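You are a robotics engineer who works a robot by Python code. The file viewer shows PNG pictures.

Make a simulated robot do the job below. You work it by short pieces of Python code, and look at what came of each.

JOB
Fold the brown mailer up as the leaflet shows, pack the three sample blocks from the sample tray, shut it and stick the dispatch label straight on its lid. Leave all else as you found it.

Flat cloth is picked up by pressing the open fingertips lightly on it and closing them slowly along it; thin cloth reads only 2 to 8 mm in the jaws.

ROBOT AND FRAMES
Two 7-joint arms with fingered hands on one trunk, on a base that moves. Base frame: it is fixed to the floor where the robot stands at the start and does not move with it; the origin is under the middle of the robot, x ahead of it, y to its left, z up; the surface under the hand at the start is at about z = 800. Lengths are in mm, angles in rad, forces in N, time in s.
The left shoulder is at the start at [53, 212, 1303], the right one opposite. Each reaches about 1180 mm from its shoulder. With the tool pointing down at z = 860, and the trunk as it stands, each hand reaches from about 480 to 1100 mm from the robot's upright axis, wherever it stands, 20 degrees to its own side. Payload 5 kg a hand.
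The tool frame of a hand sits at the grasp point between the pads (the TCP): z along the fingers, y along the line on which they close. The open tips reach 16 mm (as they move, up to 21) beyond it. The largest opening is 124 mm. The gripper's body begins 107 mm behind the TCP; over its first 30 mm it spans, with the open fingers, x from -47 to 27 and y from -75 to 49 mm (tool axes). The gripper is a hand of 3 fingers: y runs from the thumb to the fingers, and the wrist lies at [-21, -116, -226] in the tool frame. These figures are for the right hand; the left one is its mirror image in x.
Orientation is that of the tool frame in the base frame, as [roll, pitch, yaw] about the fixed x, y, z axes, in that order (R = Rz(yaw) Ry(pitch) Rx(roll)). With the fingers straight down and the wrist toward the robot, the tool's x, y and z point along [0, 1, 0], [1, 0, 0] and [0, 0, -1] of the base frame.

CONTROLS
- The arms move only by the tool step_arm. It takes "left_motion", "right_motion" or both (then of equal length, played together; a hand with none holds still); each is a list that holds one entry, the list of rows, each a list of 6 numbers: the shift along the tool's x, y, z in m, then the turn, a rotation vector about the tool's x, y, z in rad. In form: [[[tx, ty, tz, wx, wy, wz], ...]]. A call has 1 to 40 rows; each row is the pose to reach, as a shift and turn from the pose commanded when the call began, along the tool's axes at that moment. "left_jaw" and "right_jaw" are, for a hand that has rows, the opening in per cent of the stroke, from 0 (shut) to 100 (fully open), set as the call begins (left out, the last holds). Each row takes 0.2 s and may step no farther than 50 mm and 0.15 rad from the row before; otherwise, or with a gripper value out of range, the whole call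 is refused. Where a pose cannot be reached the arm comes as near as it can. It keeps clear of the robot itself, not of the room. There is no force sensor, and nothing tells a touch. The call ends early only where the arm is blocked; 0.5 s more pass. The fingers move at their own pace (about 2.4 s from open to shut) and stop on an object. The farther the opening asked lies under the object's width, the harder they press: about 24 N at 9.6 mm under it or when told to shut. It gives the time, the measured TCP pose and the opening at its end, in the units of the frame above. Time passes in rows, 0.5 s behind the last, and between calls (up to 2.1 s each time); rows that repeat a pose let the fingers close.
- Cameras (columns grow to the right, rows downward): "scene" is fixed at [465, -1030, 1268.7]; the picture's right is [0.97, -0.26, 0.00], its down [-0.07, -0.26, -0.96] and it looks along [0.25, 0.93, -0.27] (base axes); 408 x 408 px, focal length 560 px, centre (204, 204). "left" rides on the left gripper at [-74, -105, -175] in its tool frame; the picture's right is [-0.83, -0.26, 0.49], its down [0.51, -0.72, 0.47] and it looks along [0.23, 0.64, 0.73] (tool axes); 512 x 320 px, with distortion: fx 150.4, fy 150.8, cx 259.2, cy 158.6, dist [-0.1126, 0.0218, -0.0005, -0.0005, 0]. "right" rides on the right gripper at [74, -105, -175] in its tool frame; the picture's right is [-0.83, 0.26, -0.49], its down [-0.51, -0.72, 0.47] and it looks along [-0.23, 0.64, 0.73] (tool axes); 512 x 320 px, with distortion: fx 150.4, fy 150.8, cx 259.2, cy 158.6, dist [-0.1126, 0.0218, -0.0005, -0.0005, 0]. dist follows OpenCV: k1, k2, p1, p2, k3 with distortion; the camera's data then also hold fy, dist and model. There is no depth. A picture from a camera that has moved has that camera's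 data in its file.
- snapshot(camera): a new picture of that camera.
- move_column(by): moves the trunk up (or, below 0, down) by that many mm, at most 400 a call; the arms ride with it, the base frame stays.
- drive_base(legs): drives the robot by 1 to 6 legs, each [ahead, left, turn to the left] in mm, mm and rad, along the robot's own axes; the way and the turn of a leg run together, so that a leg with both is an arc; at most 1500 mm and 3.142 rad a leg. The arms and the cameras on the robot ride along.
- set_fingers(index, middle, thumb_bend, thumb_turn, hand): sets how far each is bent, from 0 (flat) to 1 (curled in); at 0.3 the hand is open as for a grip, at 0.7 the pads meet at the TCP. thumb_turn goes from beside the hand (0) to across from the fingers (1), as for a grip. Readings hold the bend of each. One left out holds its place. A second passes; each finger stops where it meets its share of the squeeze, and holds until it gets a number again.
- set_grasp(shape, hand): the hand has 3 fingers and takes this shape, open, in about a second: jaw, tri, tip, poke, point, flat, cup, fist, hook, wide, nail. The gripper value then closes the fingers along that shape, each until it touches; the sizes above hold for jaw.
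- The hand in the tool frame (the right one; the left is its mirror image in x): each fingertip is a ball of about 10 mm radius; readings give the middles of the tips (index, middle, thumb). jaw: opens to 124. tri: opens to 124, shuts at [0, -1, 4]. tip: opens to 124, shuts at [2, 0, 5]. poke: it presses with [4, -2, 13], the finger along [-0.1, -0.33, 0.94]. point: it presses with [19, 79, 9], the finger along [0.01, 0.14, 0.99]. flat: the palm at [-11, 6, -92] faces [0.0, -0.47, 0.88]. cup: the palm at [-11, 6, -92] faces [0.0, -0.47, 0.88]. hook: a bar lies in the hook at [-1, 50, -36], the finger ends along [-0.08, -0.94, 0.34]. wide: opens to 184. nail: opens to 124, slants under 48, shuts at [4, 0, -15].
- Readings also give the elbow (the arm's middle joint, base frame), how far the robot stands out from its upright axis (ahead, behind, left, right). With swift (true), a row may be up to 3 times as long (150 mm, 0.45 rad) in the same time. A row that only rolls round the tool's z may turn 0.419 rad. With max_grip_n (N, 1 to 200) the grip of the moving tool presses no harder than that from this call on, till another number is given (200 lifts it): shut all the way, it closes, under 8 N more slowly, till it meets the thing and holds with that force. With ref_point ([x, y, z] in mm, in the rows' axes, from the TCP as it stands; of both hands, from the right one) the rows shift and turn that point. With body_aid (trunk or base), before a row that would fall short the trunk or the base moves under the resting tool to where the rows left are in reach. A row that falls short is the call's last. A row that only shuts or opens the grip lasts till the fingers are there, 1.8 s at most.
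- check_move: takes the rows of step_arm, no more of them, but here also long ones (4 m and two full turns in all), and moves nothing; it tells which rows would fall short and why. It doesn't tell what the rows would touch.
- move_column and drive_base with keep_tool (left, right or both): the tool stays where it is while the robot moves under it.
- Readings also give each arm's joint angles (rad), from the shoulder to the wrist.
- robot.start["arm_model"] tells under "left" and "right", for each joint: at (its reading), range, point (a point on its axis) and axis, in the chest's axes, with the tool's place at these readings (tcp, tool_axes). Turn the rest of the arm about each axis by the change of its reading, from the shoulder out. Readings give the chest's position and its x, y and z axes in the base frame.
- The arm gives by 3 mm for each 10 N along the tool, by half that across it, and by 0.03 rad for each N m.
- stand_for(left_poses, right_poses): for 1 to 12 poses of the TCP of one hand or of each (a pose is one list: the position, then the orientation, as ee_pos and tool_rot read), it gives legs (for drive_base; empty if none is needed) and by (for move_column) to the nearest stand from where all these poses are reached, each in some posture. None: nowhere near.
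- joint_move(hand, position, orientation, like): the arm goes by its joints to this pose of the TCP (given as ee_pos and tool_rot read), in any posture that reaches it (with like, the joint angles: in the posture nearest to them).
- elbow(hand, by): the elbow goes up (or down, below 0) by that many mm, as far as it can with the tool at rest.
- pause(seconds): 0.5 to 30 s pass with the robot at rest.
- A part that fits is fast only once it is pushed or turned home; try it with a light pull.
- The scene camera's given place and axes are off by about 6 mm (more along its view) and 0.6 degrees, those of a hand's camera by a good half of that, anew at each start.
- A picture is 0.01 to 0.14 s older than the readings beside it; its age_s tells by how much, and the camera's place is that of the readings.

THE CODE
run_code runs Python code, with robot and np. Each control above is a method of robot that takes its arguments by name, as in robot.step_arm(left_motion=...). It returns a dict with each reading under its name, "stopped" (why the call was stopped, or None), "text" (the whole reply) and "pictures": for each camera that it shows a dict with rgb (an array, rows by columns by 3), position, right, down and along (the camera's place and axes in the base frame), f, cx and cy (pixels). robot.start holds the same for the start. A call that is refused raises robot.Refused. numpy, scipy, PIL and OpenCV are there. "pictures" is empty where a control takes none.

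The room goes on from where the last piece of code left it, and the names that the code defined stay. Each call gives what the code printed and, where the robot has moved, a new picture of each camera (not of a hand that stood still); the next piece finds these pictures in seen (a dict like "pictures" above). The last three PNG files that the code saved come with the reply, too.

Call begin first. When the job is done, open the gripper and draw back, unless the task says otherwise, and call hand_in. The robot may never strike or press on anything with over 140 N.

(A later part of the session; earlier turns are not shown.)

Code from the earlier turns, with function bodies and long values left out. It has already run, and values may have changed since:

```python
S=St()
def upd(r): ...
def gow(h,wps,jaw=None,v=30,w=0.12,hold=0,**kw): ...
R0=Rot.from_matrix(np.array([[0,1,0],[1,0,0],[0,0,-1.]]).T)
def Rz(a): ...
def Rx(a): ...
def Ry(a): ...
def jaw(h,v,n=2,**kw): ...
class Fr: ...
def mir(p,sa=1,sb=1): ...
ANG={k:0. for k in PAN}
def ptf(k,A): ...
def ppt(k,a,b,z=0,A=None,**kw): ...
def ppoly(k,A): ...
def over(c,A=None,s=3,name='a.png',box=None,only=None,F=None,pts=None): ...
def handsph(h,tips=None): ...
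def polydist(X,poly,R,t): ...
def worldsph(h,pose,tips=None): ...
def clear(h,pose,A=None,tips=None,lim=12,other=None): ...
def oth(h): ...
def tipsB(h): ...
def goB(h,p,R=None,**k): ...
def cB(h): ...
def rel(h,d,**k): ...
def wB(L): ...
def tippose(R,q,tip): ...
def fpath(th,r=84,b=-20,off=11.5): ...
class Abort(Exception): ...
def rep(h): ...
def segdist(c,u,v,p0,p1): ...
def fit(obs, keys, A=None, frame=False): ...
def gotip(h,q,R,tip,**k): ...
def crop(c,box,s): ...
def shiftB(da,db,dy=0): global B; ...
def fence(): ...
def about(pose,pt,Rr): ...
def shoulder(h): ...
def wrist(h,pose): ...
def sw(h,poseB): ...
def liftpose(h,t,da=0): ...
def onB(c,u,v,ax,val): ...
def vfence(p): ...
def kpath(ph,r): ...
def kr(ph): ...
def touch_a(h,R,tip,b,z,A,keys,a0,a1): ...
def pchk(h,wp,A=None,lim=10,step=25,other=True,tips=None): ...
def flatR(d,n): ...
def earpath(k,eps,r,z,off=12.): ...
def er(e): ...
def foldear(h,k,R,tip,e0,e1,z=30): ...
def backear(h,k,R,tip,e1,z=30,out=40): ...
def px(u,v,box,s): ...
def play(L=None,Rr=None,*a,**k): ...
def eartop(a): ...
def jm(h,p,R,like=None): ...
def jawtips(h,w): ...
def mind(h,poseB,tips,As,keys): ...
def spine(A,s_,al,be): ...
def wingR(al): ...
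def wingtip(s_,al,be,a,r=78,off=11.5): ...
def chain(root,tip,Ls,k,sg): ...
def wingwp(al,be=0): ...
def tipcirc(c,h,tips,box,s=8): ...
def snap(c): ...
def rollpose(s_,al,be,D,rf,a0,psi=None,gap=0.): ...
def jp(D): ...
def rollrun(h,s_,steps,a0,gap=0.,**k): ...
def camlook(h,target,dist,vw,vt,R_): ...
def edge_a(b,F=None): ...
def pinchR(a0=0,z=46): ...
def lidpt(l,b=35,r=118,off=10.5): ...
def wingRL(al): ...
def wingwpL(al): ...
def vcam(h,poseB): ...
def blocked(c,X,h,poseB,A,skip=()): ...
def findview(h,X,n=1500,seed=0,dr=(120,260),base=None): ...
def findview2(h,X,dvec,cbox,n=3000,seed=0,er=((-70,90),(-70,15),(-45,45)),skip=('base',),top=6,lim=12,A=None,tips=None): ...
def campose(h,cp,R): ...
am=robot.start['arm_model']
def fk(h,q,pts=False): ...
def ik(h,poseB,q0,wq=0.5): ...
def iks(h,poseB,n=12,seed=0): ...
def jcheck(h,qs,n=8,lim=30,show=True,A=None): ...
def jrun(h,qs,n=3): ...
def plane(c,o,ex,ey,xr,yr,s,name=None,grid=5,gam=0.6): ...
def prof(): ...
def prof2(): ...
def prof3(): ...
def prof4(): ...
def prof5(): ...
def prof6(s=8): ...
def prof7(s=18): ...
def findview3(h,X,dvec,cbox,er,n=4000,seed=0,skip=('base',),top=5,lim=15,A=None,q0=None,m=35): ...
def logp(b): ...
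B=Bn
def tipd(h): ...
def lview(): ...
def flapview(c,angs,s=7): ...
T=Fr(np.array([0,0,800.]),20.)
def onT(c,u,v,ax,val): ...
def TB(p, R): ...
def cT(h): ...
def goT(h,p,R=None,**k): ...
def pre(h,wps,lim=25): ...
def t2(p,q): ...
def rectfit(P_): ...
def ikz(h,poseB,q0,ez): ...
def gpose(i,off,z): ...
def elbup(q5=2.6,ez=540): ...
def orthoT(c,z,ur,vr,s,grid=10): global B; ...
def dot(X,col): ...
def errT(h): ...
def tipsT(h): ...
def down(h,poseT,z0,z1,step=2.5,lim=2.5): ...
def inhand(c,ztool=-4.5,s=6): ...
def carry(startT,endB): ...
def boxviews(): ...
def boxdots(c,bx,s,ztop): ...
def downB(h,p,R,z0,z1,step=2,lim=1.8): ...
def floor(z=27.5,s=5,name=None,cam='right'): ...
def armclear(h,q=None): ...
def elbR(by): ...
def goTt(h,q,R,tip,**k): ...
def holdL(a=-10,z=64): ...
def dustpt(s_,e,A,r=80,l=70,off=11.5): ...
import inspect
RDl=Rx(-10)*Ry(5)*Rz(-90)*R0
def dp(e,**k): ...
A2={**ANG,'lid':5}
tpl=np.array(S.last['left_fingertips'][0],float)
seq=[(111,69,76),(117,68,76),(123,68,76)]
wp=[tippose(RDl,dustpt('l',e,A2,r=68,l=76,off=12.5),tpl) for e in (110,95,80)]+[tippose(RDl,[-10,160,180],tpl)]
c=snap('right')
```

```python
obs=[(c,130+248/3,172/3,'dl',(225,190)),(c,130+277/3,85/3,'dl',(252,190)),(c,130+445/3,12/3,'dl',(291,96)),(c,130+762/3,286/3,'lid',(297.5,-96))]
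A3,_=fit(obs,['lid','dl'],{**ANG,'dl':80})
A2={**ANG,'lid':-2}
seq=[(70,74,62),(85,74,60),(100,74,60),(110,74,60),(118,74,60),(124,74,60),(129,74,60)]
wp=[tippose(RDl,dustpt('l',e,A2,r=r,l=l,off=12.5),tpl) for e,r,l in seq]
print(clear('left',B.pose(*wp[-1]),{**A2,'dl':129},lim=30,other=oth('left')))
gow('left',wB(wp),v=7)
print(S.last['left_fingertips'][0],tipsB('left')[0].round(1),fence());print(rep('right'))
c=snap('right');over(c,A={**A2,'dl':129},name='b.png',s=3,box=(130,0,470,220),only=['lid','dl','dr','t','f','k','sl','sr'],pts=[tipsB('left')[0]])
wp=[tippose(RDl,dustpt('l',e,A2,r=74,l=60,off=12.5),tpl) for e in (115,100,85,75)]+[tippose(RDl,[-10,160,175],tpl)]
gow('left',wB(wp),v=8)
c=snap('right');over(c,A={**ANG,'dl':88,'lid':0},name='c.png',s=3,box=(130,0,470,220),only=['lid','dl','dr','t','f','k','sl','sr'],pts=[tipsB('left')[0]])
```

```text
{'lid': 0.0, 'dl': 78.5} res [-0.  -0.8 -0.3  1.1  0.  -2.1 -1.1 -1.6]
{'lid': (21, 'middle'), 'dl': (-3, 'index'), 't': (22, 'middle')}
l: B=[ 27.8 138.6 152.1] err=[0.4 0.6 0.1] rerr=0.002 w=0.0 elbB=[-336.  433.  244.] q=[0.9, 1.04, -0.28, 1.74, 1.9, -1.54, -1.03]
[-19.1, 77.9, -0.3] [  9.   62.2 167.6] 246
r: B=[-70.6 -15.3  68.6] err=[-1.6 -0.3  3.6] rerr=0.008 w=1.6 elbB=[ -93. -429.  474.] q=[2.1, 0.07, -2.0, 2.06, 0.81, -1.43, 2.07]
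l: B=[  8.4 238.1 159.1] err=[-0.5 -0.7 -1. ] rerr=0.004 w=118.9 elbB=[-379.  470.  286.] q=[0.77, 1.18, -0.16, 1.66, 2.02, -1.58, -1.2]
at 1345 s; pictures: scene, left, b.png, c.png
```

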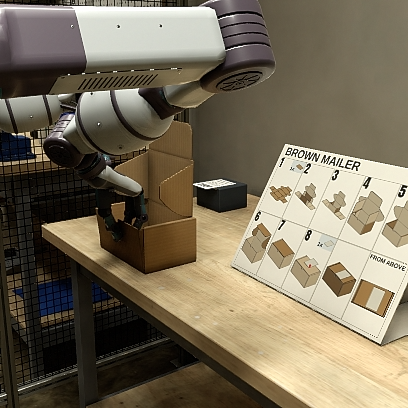

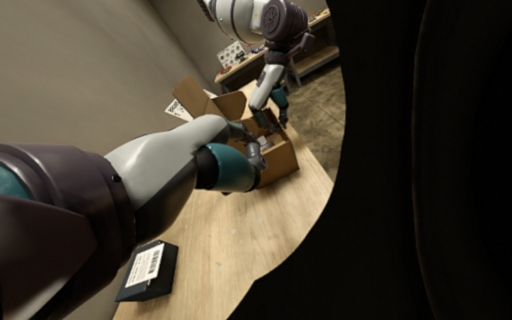

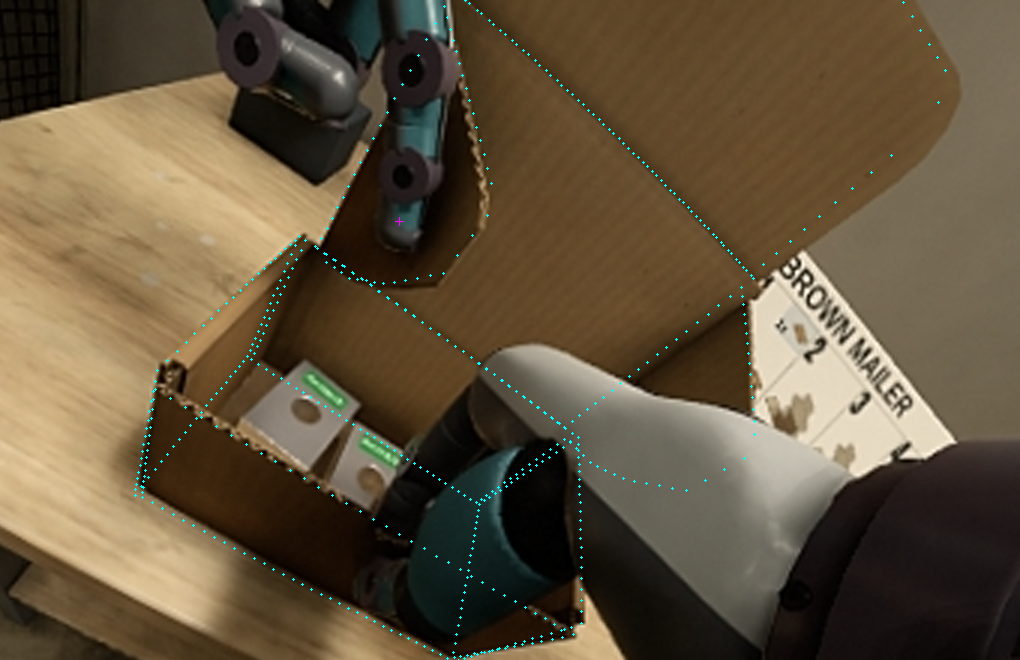

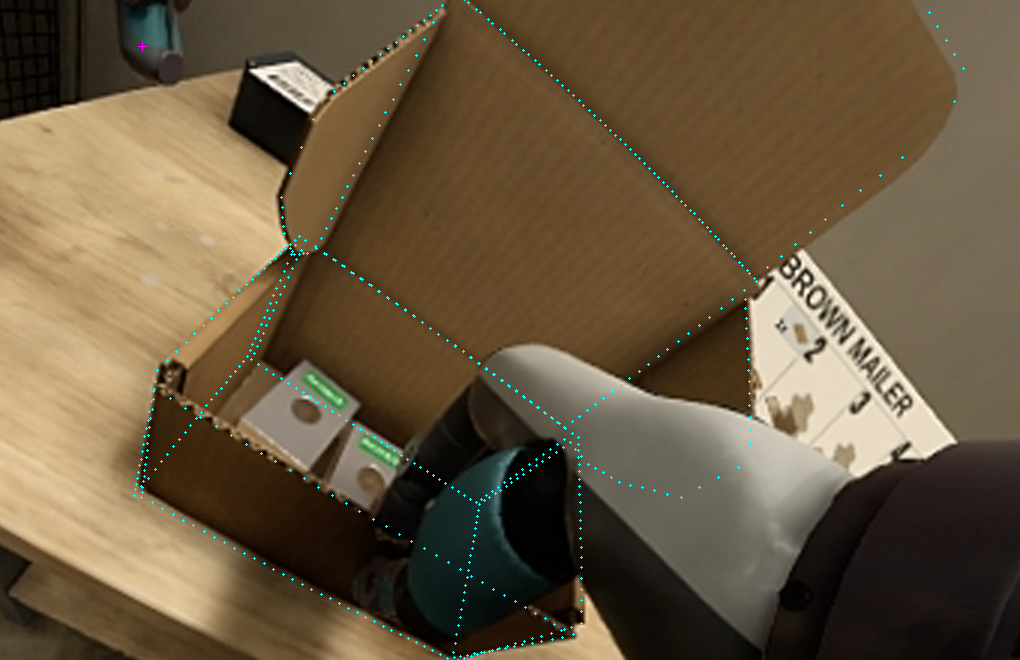

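```python
ANG.update(lid=0.5,dl=86.5,f=86.5)
q=np.array(S.last['right_joint angles'])
def tuckpose(t,th,lid=0.5,r=67,b=-10,A=None):
    A={**(A or ANG),'t':t,'lid':lid}
    R=Ry(-th)*R0
    p=ppt('t',297.5+r,b,0,A=A)
    return p-R.apply([0,0,4.5]),R
for t,th in [(0,5),(20,20),(40,35),(60,50),(80,62),(100,70),(100,78)]:
    w_=tuckpose(t,th);q,e=ik('right',w_,q)
    print(t,th,w_[0].round(),q.round(2),round(e,1),sw('right',w_),armclear('right',q),clear('right',B.pose(*w_),{**ANG,'t':t},lim=25,tips=[[8,11,5],[-16,11,5],[0,-11,4]]))
print(am['right']['range'])
out=findview3('left',[0,60,190],[1,0,0],[(-150,120),(230,380),(140,330)],[(-150,-40),(-60,40),(-60,30)],n=5000,top=8,lim=40,m=70,skip=('base','dl'))
```

```text
0 5 [ 74. -10. 304.] [ 2.34  0.15 -1.75  1.84  1.1  -1.39  1.67] 0.0 617 {'leaflet': 358, 'box': 197, 'table': 468} {'t': (0, 'index')}
20 20 [ 50. -10. 300.] [ 2.35  0.13 -1.81  2.01  0.81 -1.5   1.9 ] 0.0 553 {'leaflet': 383, 'box': 210, 'table': 424} {'t': (0, 'thumb')}
40 35 [ 29. -10. 289.] [ 2.35  0.06 -1.93  2.13  0.53 -1.69  2.09] 0.0 509 {'leaflet': 389, 'box': 211, 'table': 367} {'t': (0, 'index')}
60 50 [ 12. -10. 270.] [ 2.32 -0.05 -2.08  2.17  0.28 -1.92  2.24] 0.0 496 {'leaflet': 380, 'box': 190, 'table': 300} {'t': (0, 'thumb')}
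80 62 [  3. -10. 248.] [ 2.54 -0.35 -2.37  2.14  0.45 -1.96  2.69] 8.4 510 {'leaflet': 402, 'box': 186, 'table': 245} {'t': (-1, 'thumb')}
100 70 [  2. -10. 224.] [ 2.49 -0.35 -2.43  2.12  0.35 -1.96  2.68] 36.0 537 {'leaflet': 379, 'box': 162, 'table': 218} {'t': (-2, 'index')}
100 78 [  2. -10. 223.] [ 2.49 -0.35 -2.46  2.11  0.28 -1.96  2.67] 59.4 559 {'leaflet': 368, 'box': 151, 'table': 207} {'t': (-1, 'index')}
[[-1.15192, 2.96706], [-0.40143, 2.56563], [-2.56563, 2.56563], [0.03491, 2.51327], [-2.86234, 2.86234], [-2.00713, 2.00713], [-3.00197, 3.00197]]
0.58 [-55.0, -24.0, 21.0] tcp [180.0, 188.0, 224.0] cam [-15.0, 239.0, 306.0] [429.0, 71.0] [0.72, 0.94, 0.06, 1.86, 1.37, -0.97, -0.71]
0.6 [-59.0, -31.0, -10.0] tcp [211.0, 122.0, 133.0] cam [79.0, 259.0, 238.0] [438.0, 79.0] [1.0, 0.81, -0.24, 1.37, 1.9, -1.2, -0.98]
0.65 [-42.0, -22.0, -33.0] tcp [169.0, 130.0, 57.0] cam [67.0, 268.0, 190.0] [438.0, 82.0] [0.91, 0.82, -0.27, 1.3, 1.97, -1.21, -0.75]
0.7 [-62.0, -41.0, 11.0] tcp [183.0, 132.0, 235.0] cam [4.0, 245.0, 286.0] [428.0, 127.0] [0.76, 0.89, -0.0, 1.72, 1.85, -0.91, -0.99]
0.71 [-47.0, -34.0, -31.0] tcp [170.0, 74.0, 110.0] cam [59.0, 233.0, 207.0] [417.0, 118.0] [0.9, 0.77, -0.23, 1.39, 2.05, -1.17, -0.84]
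0.72 [-48.0, -27.0, 15.0] tcp [158.0, 187.0, 211.0] cam [-37.0, 231.0, 296.0] [414.0, 93.0] [0.63, 0.86, 0.17, 1.91, 1.31, -0.99, -0.6]
0.76 [-48.0, -60.0, -43.0] tcp [183.0, 35.0, 204.0] cam [93.0, 232.0, 204.0] [430.0, 179.0] [0.99, 0.59, -0.13, 1.23, 2.35, -1.37, -1.06]
0.76 [-68.0, -56.0, 15.0] tcp [214.0, 225.0, 229.0] cam [36.0, 349.0, 224.0] [441.0, 82.0] [0.79, 0.76, 0.17, 1.4, 2.16, -1.11, -1.39]
at 1345 s; pictures: none, as the robot has not moved
```

```python
def tuckpose(t,th,lid=0.5,r=65,b=-30,psi=25,A=None):
    A={**(A or ANG),'t':t,'lid':lid}
    R=Ry(-th)*Rx(-psi)*R0
    p=ppt('t',297.5+r,b,0,A=A)
    return p-R.apply([-2,0,4.5]),R
for psi in (20,30,40):
  q=np.array(S.last['right_joint angles']);print('psi',psi)
  for t,th in [(0,0),(20,18),(40,35),(60,50),(80,64),(100,76)]:
    w_=tuckpose(t,th,psi=psi);q,e=ik('right',w_,q)
    print(t,th,w_[0].round(),B.i(wrist('right',B.pose(*w_))).round(),q.round(2),round(e,1),sw('right',w_),armclear('right',q),clear('right',B.pose(*w_),{**ANG,'t':t},lim=25,tips=[[8,11,5],[-16,11,5],[0,-11,4]]))
```

```text
psi 20
0 0 [ 75. -27. 301.] [-41.  31. 520.] [ 2.37  0.01 -1.78  1.68  1.22 -1.62  1.43] 0.0 669 {'leaflet': 361, 'box': 188, 'table': 472} {'t': (0, 'middle')}
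20 18 [ 51. -27. 297.] [-127.   31.  470.] [ 2.4  -0.01 -1.85  1.88  0.97 -1.71  1.72] 0.0 600 {'leaflet': 389, 'box': 201, 'table': 422} {'t': (0, 'index')}
40 35 [ 30. -27. 286.] [-191.   31.  399.] [ 2.41 -0.09 -1.96  2.    0.75 -1.89  1.98] 0.0 558 {'leaflet': 398, 'box': 205, 'table': 358} {'t': (0, 'index')}
60 50 [ 15. -27. 269.] [-228.   31.  321.] [ 2.54 -0.3  -2.19  2.03  0.78 -1.96  2.35] 0.0 547 {'leaflet': 423, 'box': 206, 'table': 292} {'t': (-1, 'index')}
80 64 [  6. -27. 247.] [-242.   31.  239.] [ 2.55 -0.35 -2.29  2.06  0.7  -1.96  2.5 ] 38.3 564 {'leaflet': 411, 'box': 195, 'table': 261} {'t': (-1, 'index')}
100 76 [  5. -27. 224.] [-236.   31.  164.] [ 2.51 -0.35 -2.36  2.06  0.59 -1.96  2.55] 77.2 600 {'leaflet': 387, 'box': 169, 'table': 233} {'t': (-2, 'index')}
psi 30
0 0 [ 75. -26. 300.] [-41.  69. 506.] [ 2.38 -0.07 -1.82  1.61  1.23 -1.72  1.34] 0.0 691 {'leaflet': 365, 'box': 176, 'table': 458} {'t': (0, 'middle')}
20 18 [ 51. -26. 297.] [-123.   69.  457.] [ 2.42 -0.1  -1.89  1.8   1.02 -1.81  1.65] 0.0 629 {'leaflet': 391, 'box': 193, 'table': 409} {'t': (0, 'index')}
40 35 [ 31. -26. 286.] [-182.   69.  388.] [ 2.44 -0.19 -2.    1.91  0.87 -1.96  1.92] 0.0 592 {'leaflet': 403, 'box': 199, 'table': 346} {'t': (0, 'index')}
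60 50 [ 15. -26. 268.] [-217.   69.  312.] [ 2.56 -0.35 -2.19  1.96  0.91 -1.96  2.26] 11.9 584 {'leaflet': 429, 'box': 191, 'table': 293} {'t': (-1, 'index')}
80 64 [  7. -26. 247.] [-230.   69.  233.] [ 2.55 -0.35 -2.25  2.01  0.81 -1.96  2.39] 54.7 601 {'leaflet': 413, 'box': 190, 'table': 269} {'t': (-2, 'index')}
100 76 [  6. -26. 223.] [-222.   69.  161.] [ 2.51 -0.35 -2.32  2.01  0.71 -1.96  2.47] 92.0 635 {'leaflet': 391, 'box': 172, 'table': 242} {'t': (-3, 'index')}
psi 40
0 0 [ 75. -26. 300.] [-41. 104. 486.] [ 2.39 -0.16 -1.86  1.53  1.23 -1.81  1.26] 0.0 713 {'leaflet': 368, 'box': 161, 'table': 438} {'t': (0, 'middle')}
20 18 [ 52. -26. 296.] [-116.  104.  438.] [ 2.42 -0.19 -1.93  1.71  1.06 -1.9   1.56] 0.0 659 {'leaflet': 391, 'box': 180, 'table': 389} {'t': (0, 'index')}
40 35 [ 31. -26. 285.] [-171.  104.  371.] [ 2.52 -0.32 -2.09  1.8   1.04 -1.96  1.9 ] 0.0 628 {'leaflet': 421, 'box': 186, 'table': 328} {'t': (0, 'index')}
60 50 [ 16. -26. 268.] [-202.  104.  299.] [ 2.56 -0.35 -2.17  1.9   0.98 -1.96  2.14] 32.8 623 {'leaflet': 426, 'box': 182, 'table': 299} {'t': (-1, 'index')}
80 64 [  7. -26. 246.] [-211.  104.  224.] [ 2.55 -0.35 -2.23  1.95  0.9  -1.96  2.3 ] 73.0 640 {'leaflet': 414, 'box': 178, 'table': 276} {'t': (-2, 'index')}
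100 76 [  7. -26. 223.] [-203.  104.  156.] [ 2.51 -0.35 -2.28  1.96  0.83 -1.96  2.41] 108.3 672 {'leaflet': 394, 'box': 167, 'table': 250} {'t': (-3, 'index')}
at 1345 s; pictures: none, as the robot has not moved
```

```python
for psi in (-20,-30,-40):
  q=np.array(S.last['right_joint angles']);print('psi',psi)
  for t,th in [(0,0),(20,18),(40,35),(60,50),(80,64),(100,76)]:
    w_=tuckpose(t,th,psi=psi);q,e=ik('right',w_,q)
    print(t,th,w_[0].round(),B.i(wrist('right',B.pose(*w_))).round(),q.round(2),round(e,1),sw('right',w_),armclear('right',q),clear('right',B.pose(*w_),{**ANG,'t':t},lim=25,tips=[[8,11,5],[-16,11,5],[0,-11,4]]))
```

```text
psi -20
0 0 [ 75. -30. 302.] [ -41. -127.  507.] [ 2.25  0.36 -1.7   1.93  1.08 -1.12  1.75] 0.0 585 {'leaflet': 331, 'box': 182, 'table': 447} {'t': (0, 'index')}
20 18 [ 51. -30. 299.] [-123. -127.  458.] [ 2.2   0.37 -1.73  2.13  0.62 -1.26  1.97] 0.0 510 {'leaflet': 355, 'box': 201, 'table': 403} {'t': (0, 'middle')}
40 35 [ 30. -30. 287.] [-183. -127.  389.] [ 2.14  0.34 -1.84  2.25  0.19 -1.44  2.09] 0.0 463 {'leaflet': 341, 'box': 208, 'table': 345} {'t': (0, 'middle')}
60 50 [ 14. -30. 270.] [-218. -127.  313.] [ 2.08  0.28 -1.99  2.28 -0.18 -1.62  2.13] 0.0 452 {'leaflet': 316, 'box': 183, 'table': 280} {'t': (-1, 'middle')}
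80 64 [  5. -30. 248.] [-230. -127.  233.] [ 2.03  0.21 -2.14  2.22 -0.51 -1.78  2.15] 0.0 474 {'leaflet': 296, 'box': 150, 'table': 212} {'t': (-2, 'middle')}
100 76 [  4. -30. 224.] [-223. -127.  161.] [ 1.98  0.15 -2.27  2.11 -0.75 -1.89  2.15] 0.0 516 {'leaflet': 280, 'box': 115, 'table': 146} {'t': (-3, 'middle')}
psi -30
0 0 [ 75. -31. 302.] [ -41. -162.  487.] [ 2.2   0.43 -1.69  1.97  1.01 -0.98  1.85] 0.0 569 {'leaflet': 318, 'box': 177, 'table': 426} {'t': (0, 'index')}
20 18 [ 51. -31. 299.] [-117. -162.  439.] [ 2.11  0.45 -1.7   2.16  0.51 -1.12  2.02] 0.0 499 {'leaflet': 341, 'box': 195, 'table': 379} {'t': (0, 'middle')}
40 35 [ 30. -31. 287.] [-172. -162.  372.] [ 2.02  0.44 -1.77  2.26  0.05 -1.27  2.09] 0.0 457 {'leaflet': 327, 'box': 194, 'table': 318} {'t': (0, 'middle')}
60 50 [ 14. -31. 270.] [-203. -162.  300.] [ 1.93  0.42 -1.88  2.28 -0.35 -1.39  2.11] 0.0 450 {'leaflet': 306, 'box': 170, 'table': 255} {'t': (-1, 'middle')}
80 64 [  5. -31. 247.] [-212. -162.  224.] [ 1.86  0.39 -2.    2.22 -0.72 -1.48  2.12] 0.0 474 {'leaflet': 289, 'box': 146, 'table': 192} {'t': (-2, 'middle')}
100 76 [  4. -31. 224.] [-204. -162.  156.] [ 1.81  0.35 -2.1   2.11 -0.99 -1.54  2.14] 0.0 516 {'leaflet': 271, 'box': 105, 'table': 131} {'t': (-4, 'middle')}
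psi -40
0 0 [ 75. -31. 302.] [ -41. -193.  462.] [ 2.14  0.5  -1.68  2.    0.91 -0.84  1.96] 0.0 557 {'leaflet': 304, 'box': 170, 'table': 399} {'t': (0, 'index')}
20 18 [ 51. -31. 299.] [-109. -193.  415.] [ 2.01  0.53 -1.65  2.17  0.4  -0.97  2.08] 0.0 496 {'leaflet': 323, 'box': 188, 'table': 348} {'t': (0, 'middle')}
40 35 [ 30. -31. 287.] [-157. -193.  351.] [ 1.87  0.53 -1.68  2.25 -0.07 -1.07  2.12] 0.0 461 {'leaflet': 320, 'box': 179, 'table': 287} {'t': (-1, 'middle')}
60 50 [ 14. -31. 269.] [-183. -193.  283.] [ 1.76  0.53 -1.74  2.26 -0.49 -1.12  2.13] 0.0 459 {'leaflet': 307, 'box': 157, 'table': 225} {'t': (-2, 'middle')}
80 64 [  5. -31. 247.] [-189. -193.  213.] [ 1.68  0.52 -1.82  2.19 -0.88 -1.15  2.17] 0.0 484 {'leaflet': 288, 'box': 135, 'table': 166} {'t': (-3, 'middle')}
100 76 [  4. -31. 224.] [-179. -193.  150.] [ 1.63  0.5  -1.9   2.09 -1.19 -1.2   2.24] 0.0 526 {'leaflet': 259, 'box': 98, 'table': 113} {'t': (-4, 'middle')}
at 1345 s; pictures: none, as the robot has not moved
```

```python
RVl=Rz(-55)*Ry(-26)*Rx(15)*R0
wp=[([60,260,200],RDl),([165,225,230],RVl)]
bad=pre('left',wp,lim=25)
gow('left',wB(wp),v=30);print(fence())
upd(robot.set_grasp(shape='jaw',hand='left'));jaw('left',0,9)
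goB('right',[-69,-15,69],R0,v=2);jaw('right',jp(50),7)
goB('right',[-69,-15,150],R0,v=15)
c=snap('left');over(c,name='c.png',s=3,box=(260,0,512,260),only=['lid','dl','dr','t','f','k','sl'])
```

```text
[ 1.02  1.1  -0.25  1.49  1.96 -1.73 -1.19] 0.0 725 {'leaflet': 590, 'box': 281, 'table': 265}
   [ 0.7   0.91  0.18  1.79  1.51 -1.09 -0.8 ] 0.0 633 {'leaflet': 571, 'box': 246, 'table': 207}
l: B=[164.9 225.3 230.9] err=[-0.1  0.3  0.9] rerr=0.004 w=118.9 elbB=[-396.  464.  257.] q=[0.66, 1.13, 0.02, 1.79, 1.69, -0.86, -0.8]
215
r: B=[-70.7 -15.1  68.8] err=[-1.7 -0.1 -0.2] rerr=0.007 w=0.9 elbB=[ -89. -432.  475.] q=[2.1, 0.07, -2.0, 2.06, 0.82, -1.44, 2.06]
r: B=[-71.1 -15.7 150. ] err=[-2.1 -0.7  0. ] rerr=0.005 w=29.9 elbB=[ -94. -443.  528.] q=[2.19, 0.1, -1.89, 2.11, 0.95, -1.47, 2.01]
at 1359 s; pictures: scene, right, left, c.png
```

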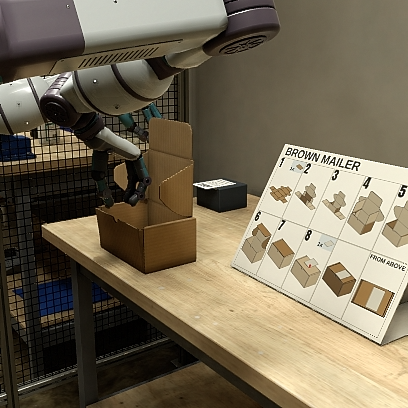

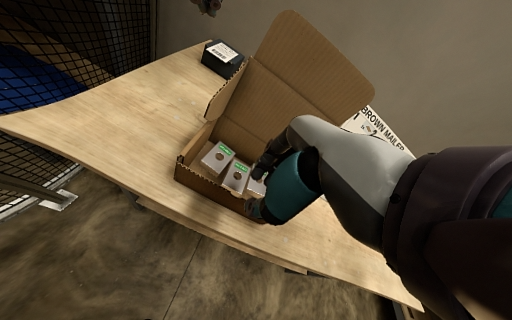

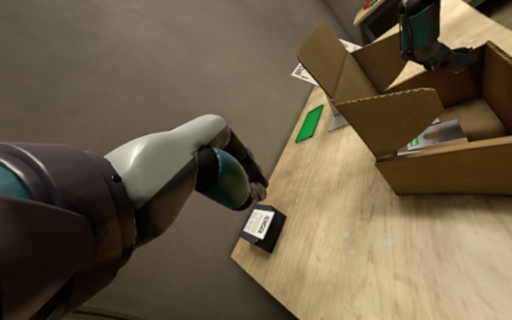

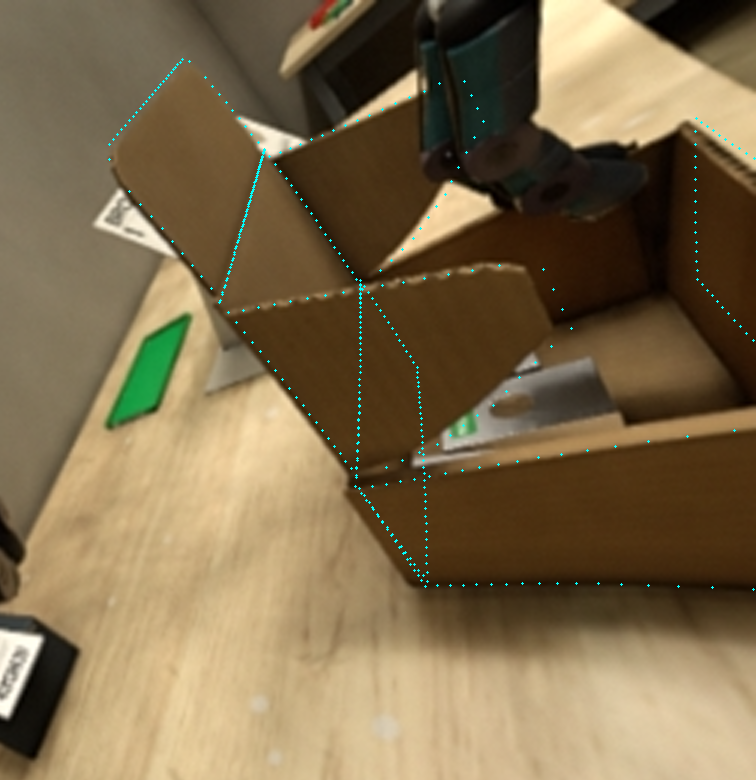

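```python
goB('left',[140,190,215],Rz(-64)*Ry(-22)*Rx(10)*R0,v=20)
cl=snap('left');cr=snap('right');cs=snap('scene')
only=['lid','dl','dr','t','f','k','sl','sr']
over(cl,name='c.png',s=4,box=(270,0,512,240),only=only)
over(cr,name='b.png',s=4,box=(160,0,400,240),only=only)
over(cs,name='a.png',s=6,box=(85,110,215,280),only=only)
```

```text
l: B=[141.3 190.5 216.3] err=[1.3 0.5 1.3] rerr=0.004 w=0.0 elbB=[-372.  461.  257.] q=[0.76, 1.1, -0.08, 1.75, 1.8, -1.04, -0.9]
at 1360 s; pictures: scene, left, c.png, b.png, a.png
```

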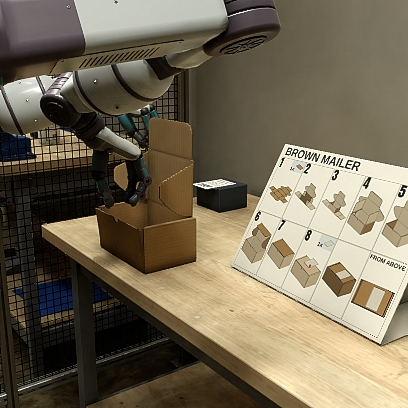

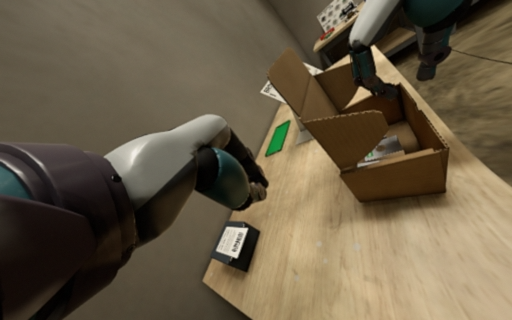

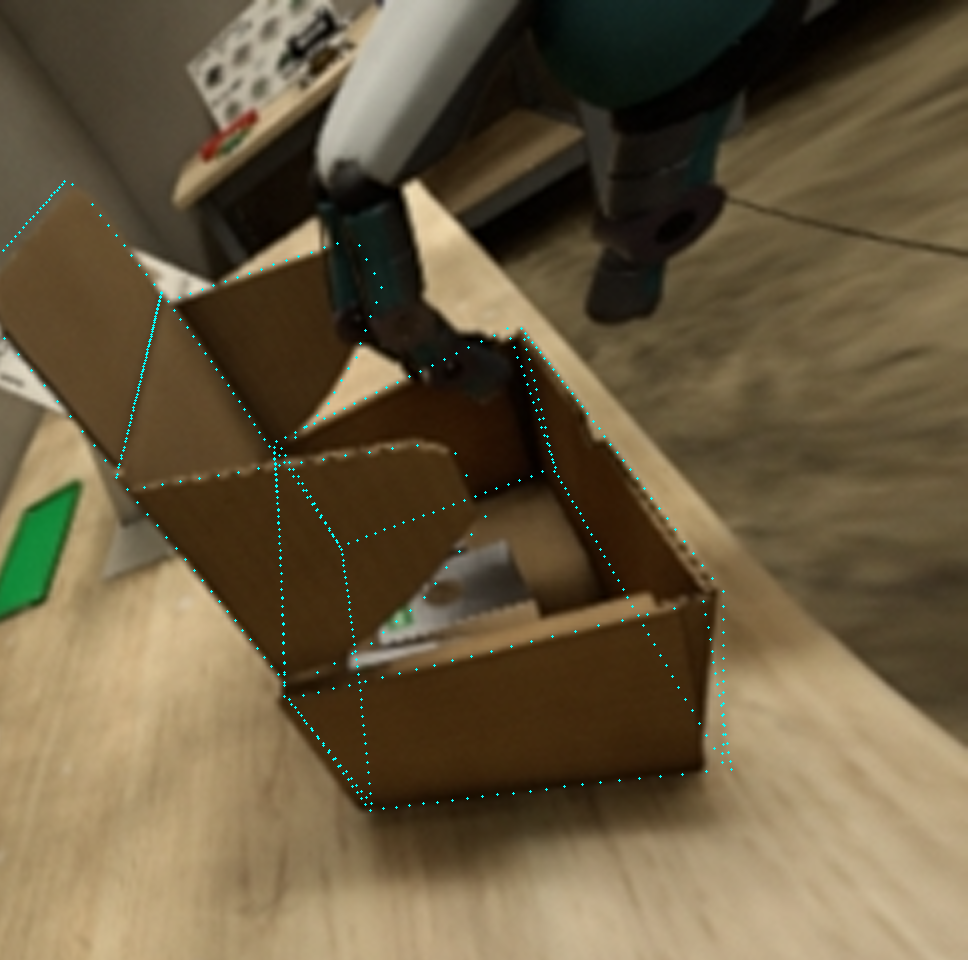

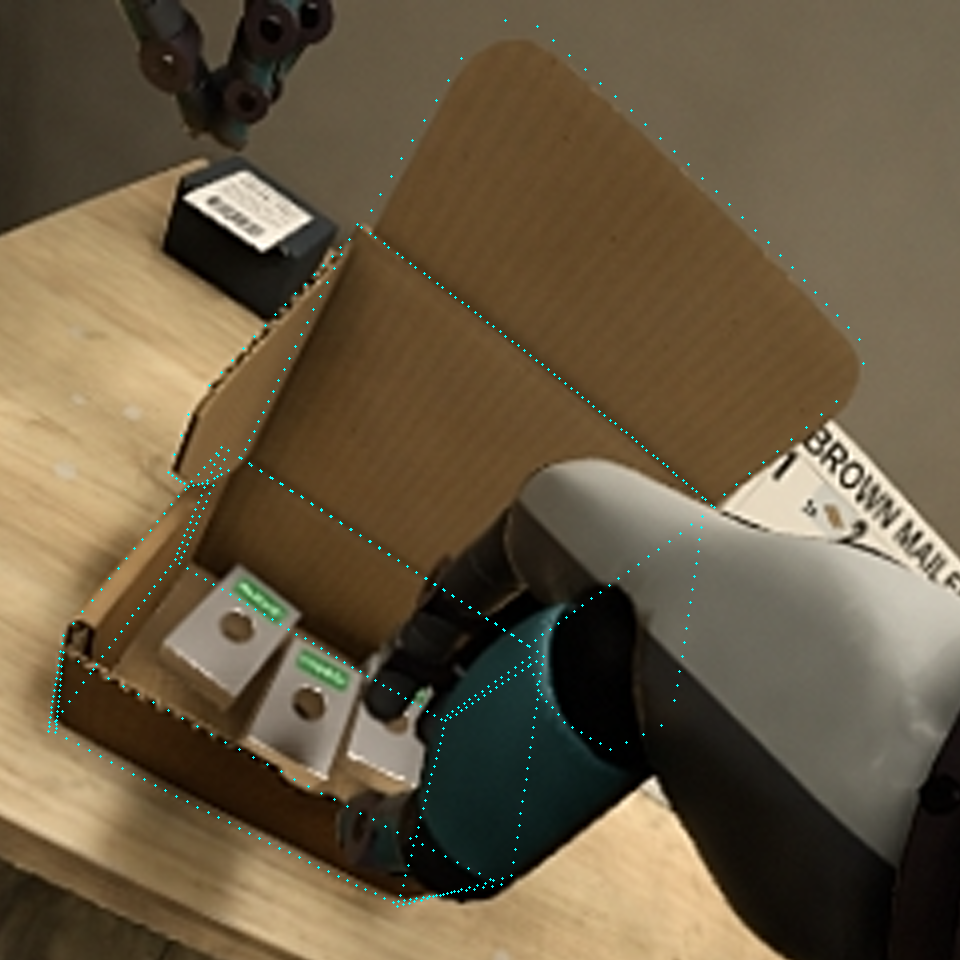

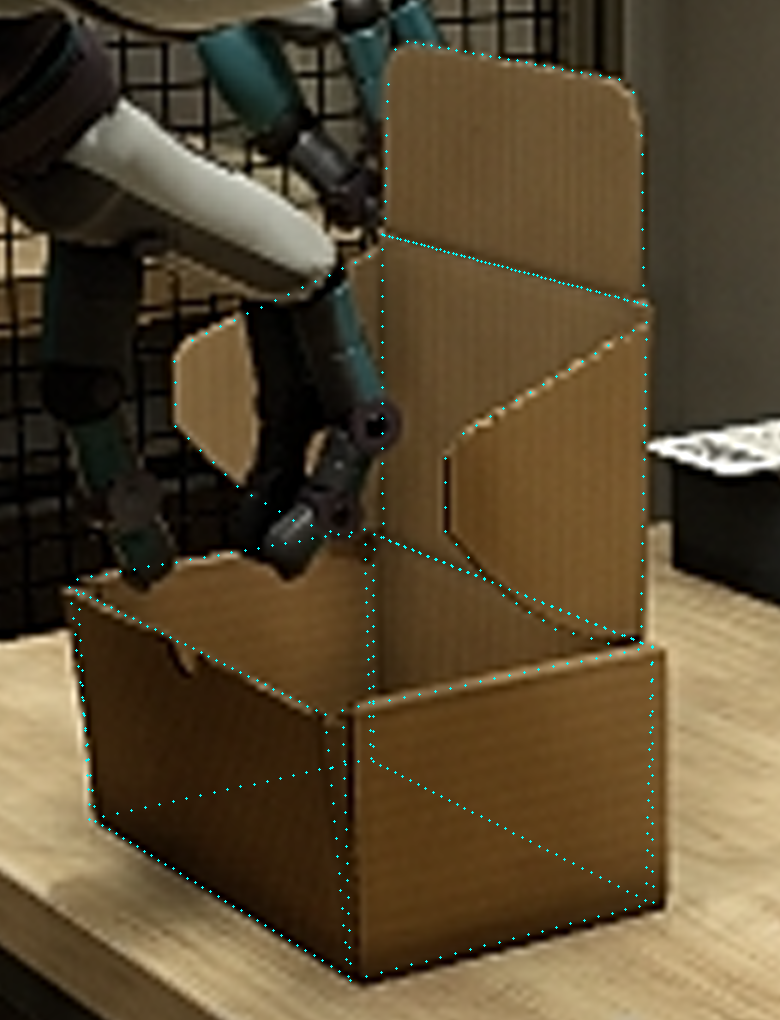

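```python
L_=lambda x,y:(cl,270+x/4,y/4);R_=lambda x,y:(cr,160+x/4,y/4);S_=lambda x,y:(cs,85+x/6,110+y/6)
obs=[(*L_(704,769),'sl',(-67,107)),(*L_(362,808),'sl',(67,107)),(*L_(279,702),'sl',(67,210)),(*L_(717,593),'f',(-167.5,103.5)),(*L_(522,332),'f',(-167.5,-103.5)),
(*S_(360,982),'sr',(-67,-107)),(*S_(665,908),'sr',(67,-107)),(*S_(666,648),'sr',(67,-210)),(*S_(65,588),'f',(-167.5,103.5)),(*S_(95,822),'f',(-66,103.5)),(*S_(325,717),'f',(-167.5,-103.5)),(*S_(650,305),'lid',(297.5,-96)),
(*R_(66,655),'f',(-167.5,103.5)),(*R_(60,722),'f',(-66,103.5)),(*R_(362,226),'lid',(297.5,96)),(*R_(720,510),'lid',(297.5,-96)),(*R_(700,192),'t',(379,-76),(379,76)),(*L_(30,232),'t',(379,-76),(379,76)),(*S_(520,62),'t',(379,-76),(379,76)),(*L_(118,480),'lid',(297.5,96))]
A3,F3=fit(obs,['f','lid','t'],{**ANG,'k':89},frame=True)
print(T.i(F3.p([0,0,0])),F3.yaw)
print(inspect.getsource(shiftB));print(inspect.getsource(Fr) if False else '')
```

```text
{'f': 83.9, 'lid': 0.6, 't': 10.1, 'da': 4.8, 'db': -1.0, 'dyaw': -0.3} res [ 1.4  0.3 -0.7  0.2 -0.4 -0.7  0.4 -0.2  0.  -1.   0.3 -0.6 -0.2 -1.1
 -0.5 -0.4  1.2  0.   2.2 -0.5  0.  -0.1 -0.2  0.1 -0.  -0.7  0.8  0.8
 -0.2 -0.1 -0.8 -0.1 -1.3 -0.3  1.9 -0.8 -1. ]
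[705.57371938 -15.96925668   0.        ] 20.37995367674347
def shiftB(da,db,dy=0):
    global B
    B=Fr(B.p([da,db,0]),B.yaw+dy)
at 1360 s; pictures: none, as the robot has not moved
```

```python
shiftB(4.4,-1,-0.3);ANG.update(f=84,k=89,lid=0.8,t=2)
def tuckpose(t,th,lid=0.8,r=62,b=-25,psi=-22,A=None):
    A={**(A or ANG),'t':t,'lid':lid}
    R=Ry(-th)*Rx(-psi)*R0
    p=ppt('t',297.5+r,b,-1,A=A)
    return p-R.apply([-2,0,4.5]),R
w0=tuckpose(2,2)
wp=[([-80,-25,260],R0),([-40,-30,360],w0[1]),(w0[0]+[0,0,55],w0[1]),(w0[0]+[0,0,35],w0[1])]
bad=pre('right',wp,lim=15)
if not bad:
    gow('right',wB(wp),v=25)
    print(tipsB('right').round(1).tolist())
    cl=snap('left');cr=snap('right');cs=snap('scene')
    over(cl,name='c.png',s=4,box=(240,0,482,240),only=only)
    over(cr,name='b.png',s=2,only=only)
    over(cs,name='a.png',s=5,box=(85,80,215,280),only=only)
```

```text
[ 2.32  0.16 -1.74  2.15  1.14 -1.52  1.93] 0.0 502 {'leaflet': 396, 'box': 243, 'table': 443}
   [ 2.29  0.4  -1.58  2.19  1.08 -1.29  1.94] 0.0 486 {'leaflet': 406, 'box': 290, 'table': 486}
   [ 2.25  0.37 -1.61  1.94  1.09 -1.17  1.74] 0.0 580 {'leaflet': 361, 'box': 223, 'table': 467}
   [ 2.23  0.37 -1.62  1.95  1.05 -1.16  1.76] 0.0 577 {'leaflet': 348, 'box': 206, 'table': 456}
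r: B=[ 66.4 -26.3 334.2] err=[-0.7 -1.5 -0.2] rerr=0.004 w=30.1 elbB=[-140. -567.  547.] q=[2.25, 0.37, -1.63, 1.96, 1.06, -1.16, 1.76]
[[90.3, -15.7, 333.9], [90.5, -39.3, 323.9], [41.5, -25.4, 330.2]]
at 1364 s; pictures: scene, right, c.png, b.png, a.png
```

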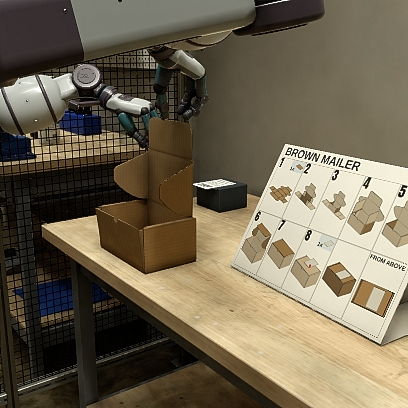

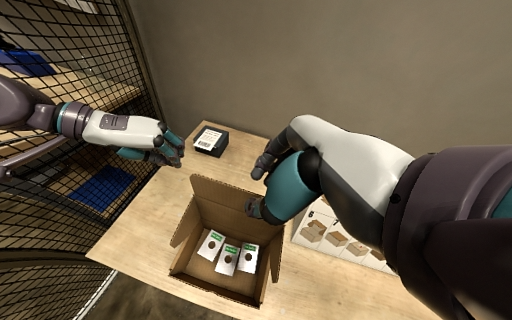

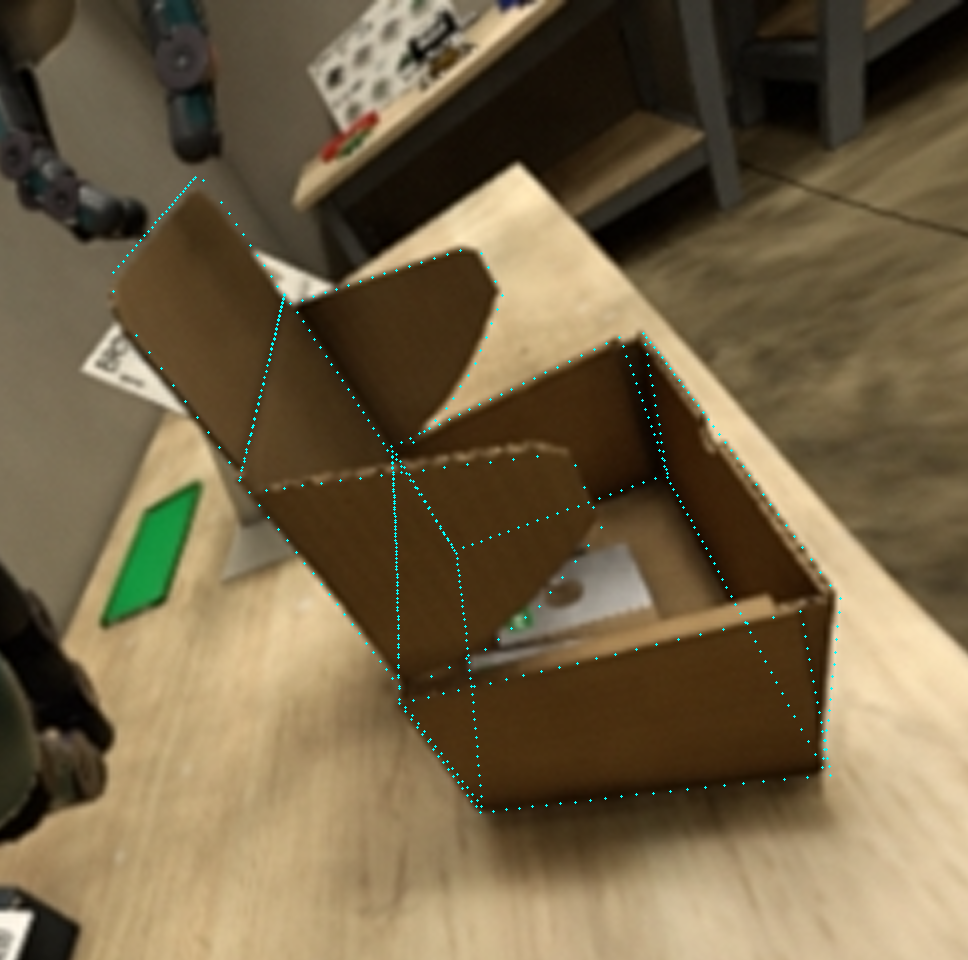

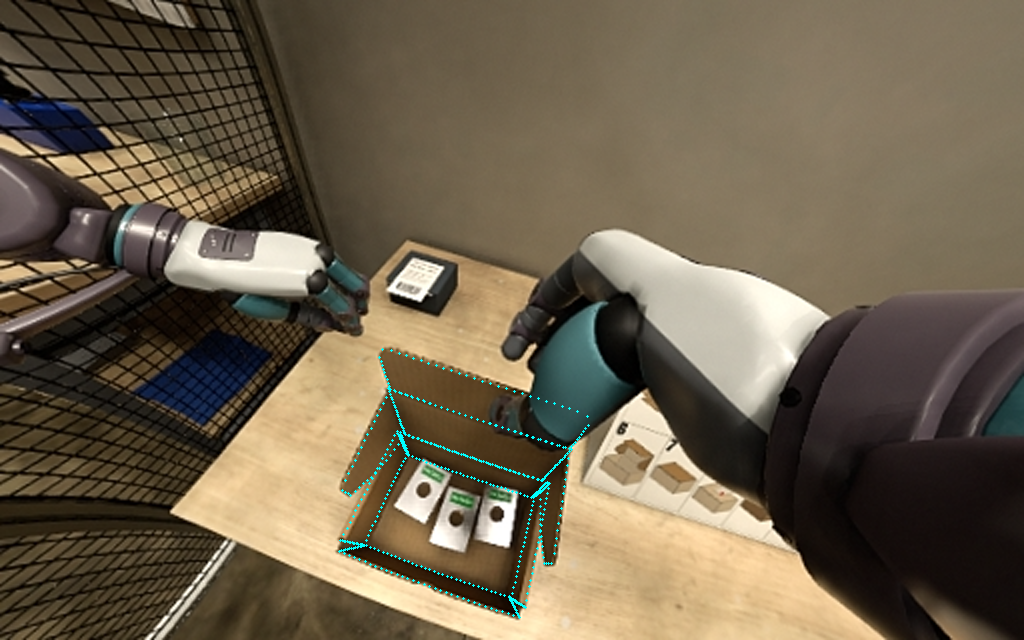

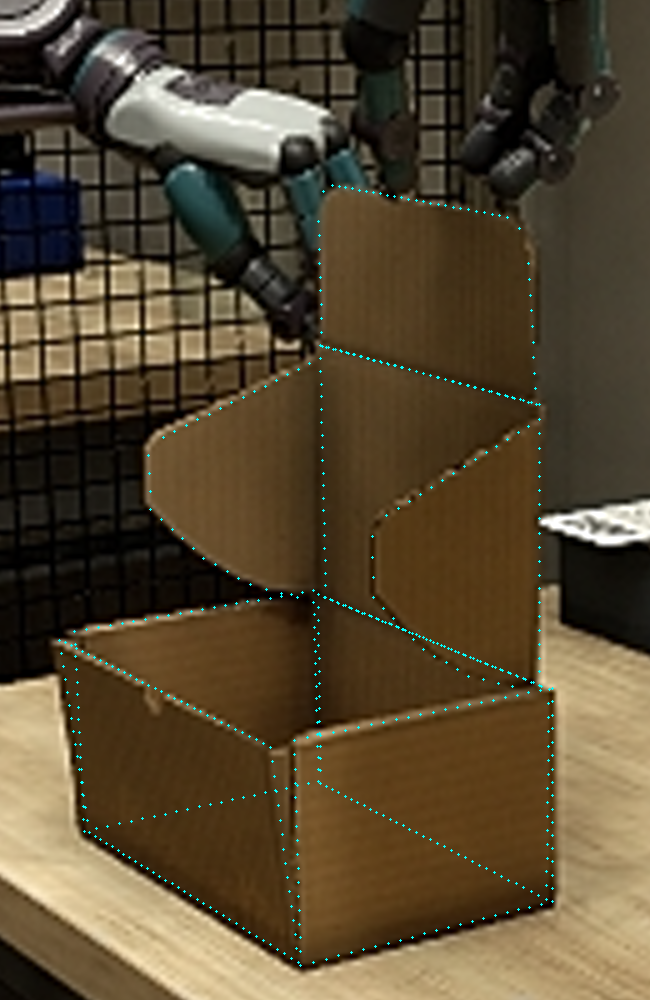

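```python
goB('right',*w0,v=10)
goB('right',*w0,jaw=0,hold=9,max_grip_n=10);jaw('right',0,3)
print(tipsB('right').round(1).tolist(),S.last['right_grip_width'])
seq=[(9,4,13),(20,5,25),(30,5,34),(40,4.5,42)]
gow('right',wB([tuckpose(t,th,lid=l) for t,l,th in seq]),v=6,w=.06)
print(tipsB('right').round(1).tolist())
A2={**ANG,'t':40,'lid':4.5}
cl=snap('left');cs=snap('scene')
over(cl,A2,name='c.png',s=4,box=(240,0,482,240),only=only)
over(cs,A2,name='a.png',s=5,box=(85,80,215,280),only=only)
```

```text
r: B=[ 65.8 -25.7 300.9] err=[-1.3 -0.8  1.5] rerr=0.004 w=30.1 elbB=[-133. -564.  529.] q=[2.24, 0.37, -1.66, 1.97, 1.01, -1.15, 1.8]
r: B=[ 66.  -25.8 300.7] err=[-1.1 -0.9  1.3] rerr=0.005 w=0.1 elbB=[-132. -565.  528.] q=[2.23, 0.37, -1.66, 1.97, 1.01, -1.15, 1.8]
[[70.9, -16.0, 299.2], [72.0, -38.6, 290.5], [51.8, -24.6, 297.4]] 0.1
r: B=[  9.9 -27.2 286.1] err=[-4.7 -2.4  4.5] rerr=0.007 w=0.1 elbB=[-119. -544.  484.] q=[2.14, 0.32, -1.89, 2.3, 0.02, -1.52, 2.13]
[[16.7, -17.7, 288.3], [21.2, -40.0, 282.1], [2.5, -25.0, 277.0]]
at 1372 s; pictures: scene, right, c.png, a.png
```

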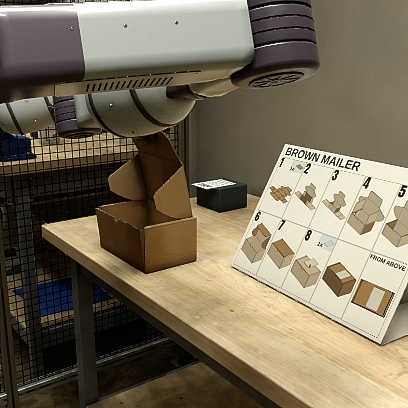

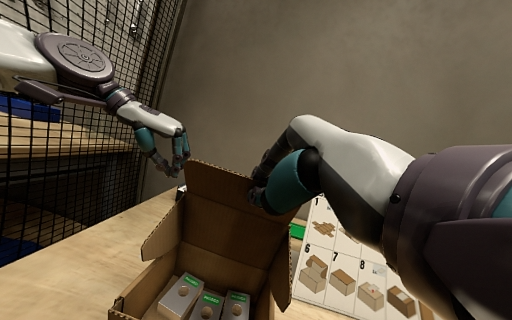

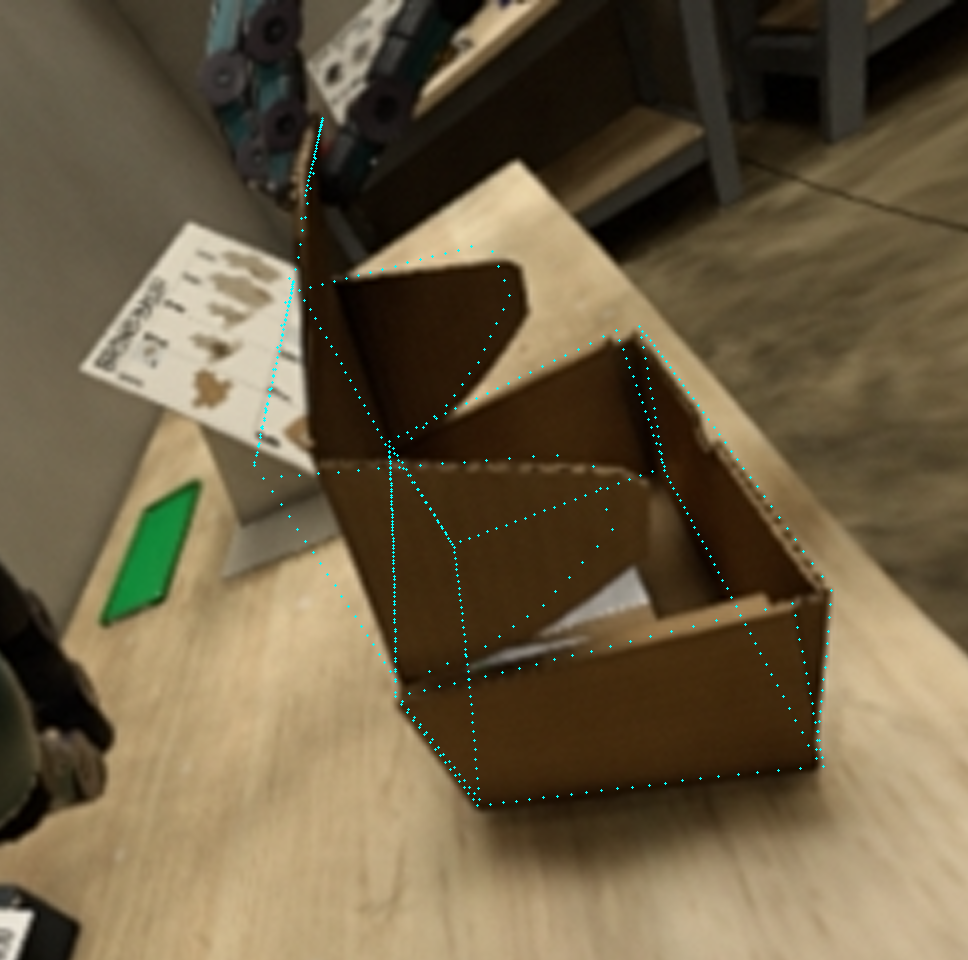

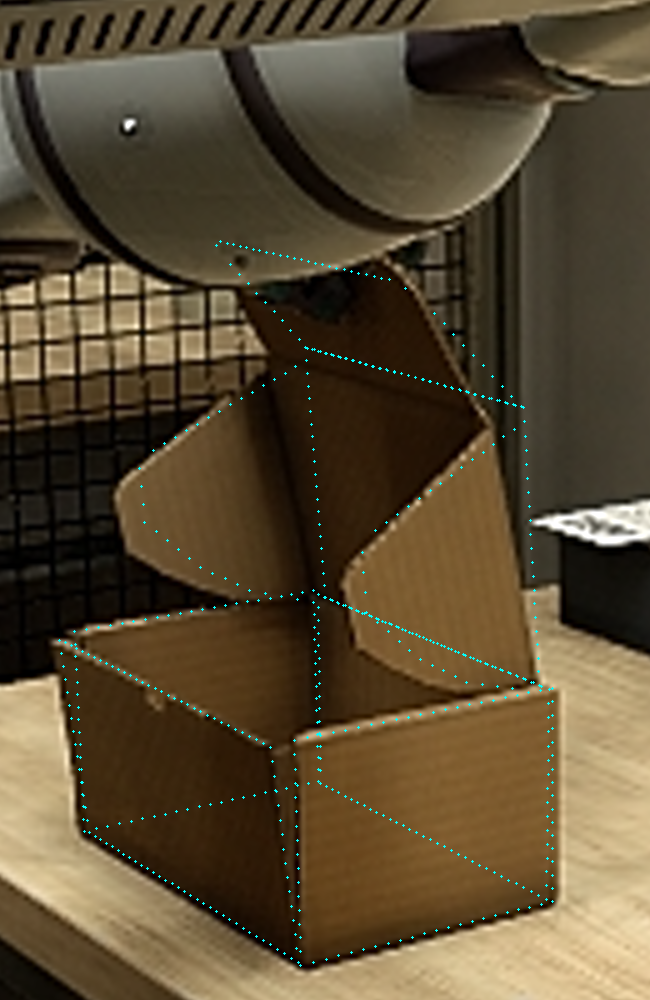

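```python
for t,l,th in [(46,5,46),(53,5,51),(60,4.5,56)]:
    goB('right',*tuckpose(t,th,lid=l),v=3,w=.05)
print(tipsB('right').round(1).tolist())
A2={**ANG,'t':60,'lid':4.5}
cl=snap('left');cs=snap('scene')
over(cl,A2,name='c.png',s=4,box=(240,0,482,240),only=only)
over(cs,A2,name='a.png',s=5,box=(85,80,215,280),only=only)
```

```text
r: B=[  4.5 -25.6 280.3] err=[-3.8 -0.8  4.1] rerr=0.007 w=0.1 elbB=[-119. -537.  471.] q=[2.12, 0.31, -1.93, 2.3, -0.09, -1.57, 2.13]
r: B=[ -1.2 -25.3 275.2] err=[-4.6 -0.5  5.3] rerr=0.006 w=0.1 elbB=[-108. -531.  460.] q=[2.11, 0.29, -1.98, 2.31, -0.21, -1.63, 2.14]
r: B=[ -3.1 -26.2 267.2] err=[-3.8 -1.4  3.6] rerr=0.001 w=0.1 elbB=[-110. -523.  448.] q=[2.1, 0.26, -2.03, 2.3, -0.32, -1.69, 2.14]
[[1.8, -14.1, 271.7], [11.0, -40.1, 267.1], [-8.3, -24.9, 255.3]]
at 1375 s; pictures: scene, right, c.png, a.png
```

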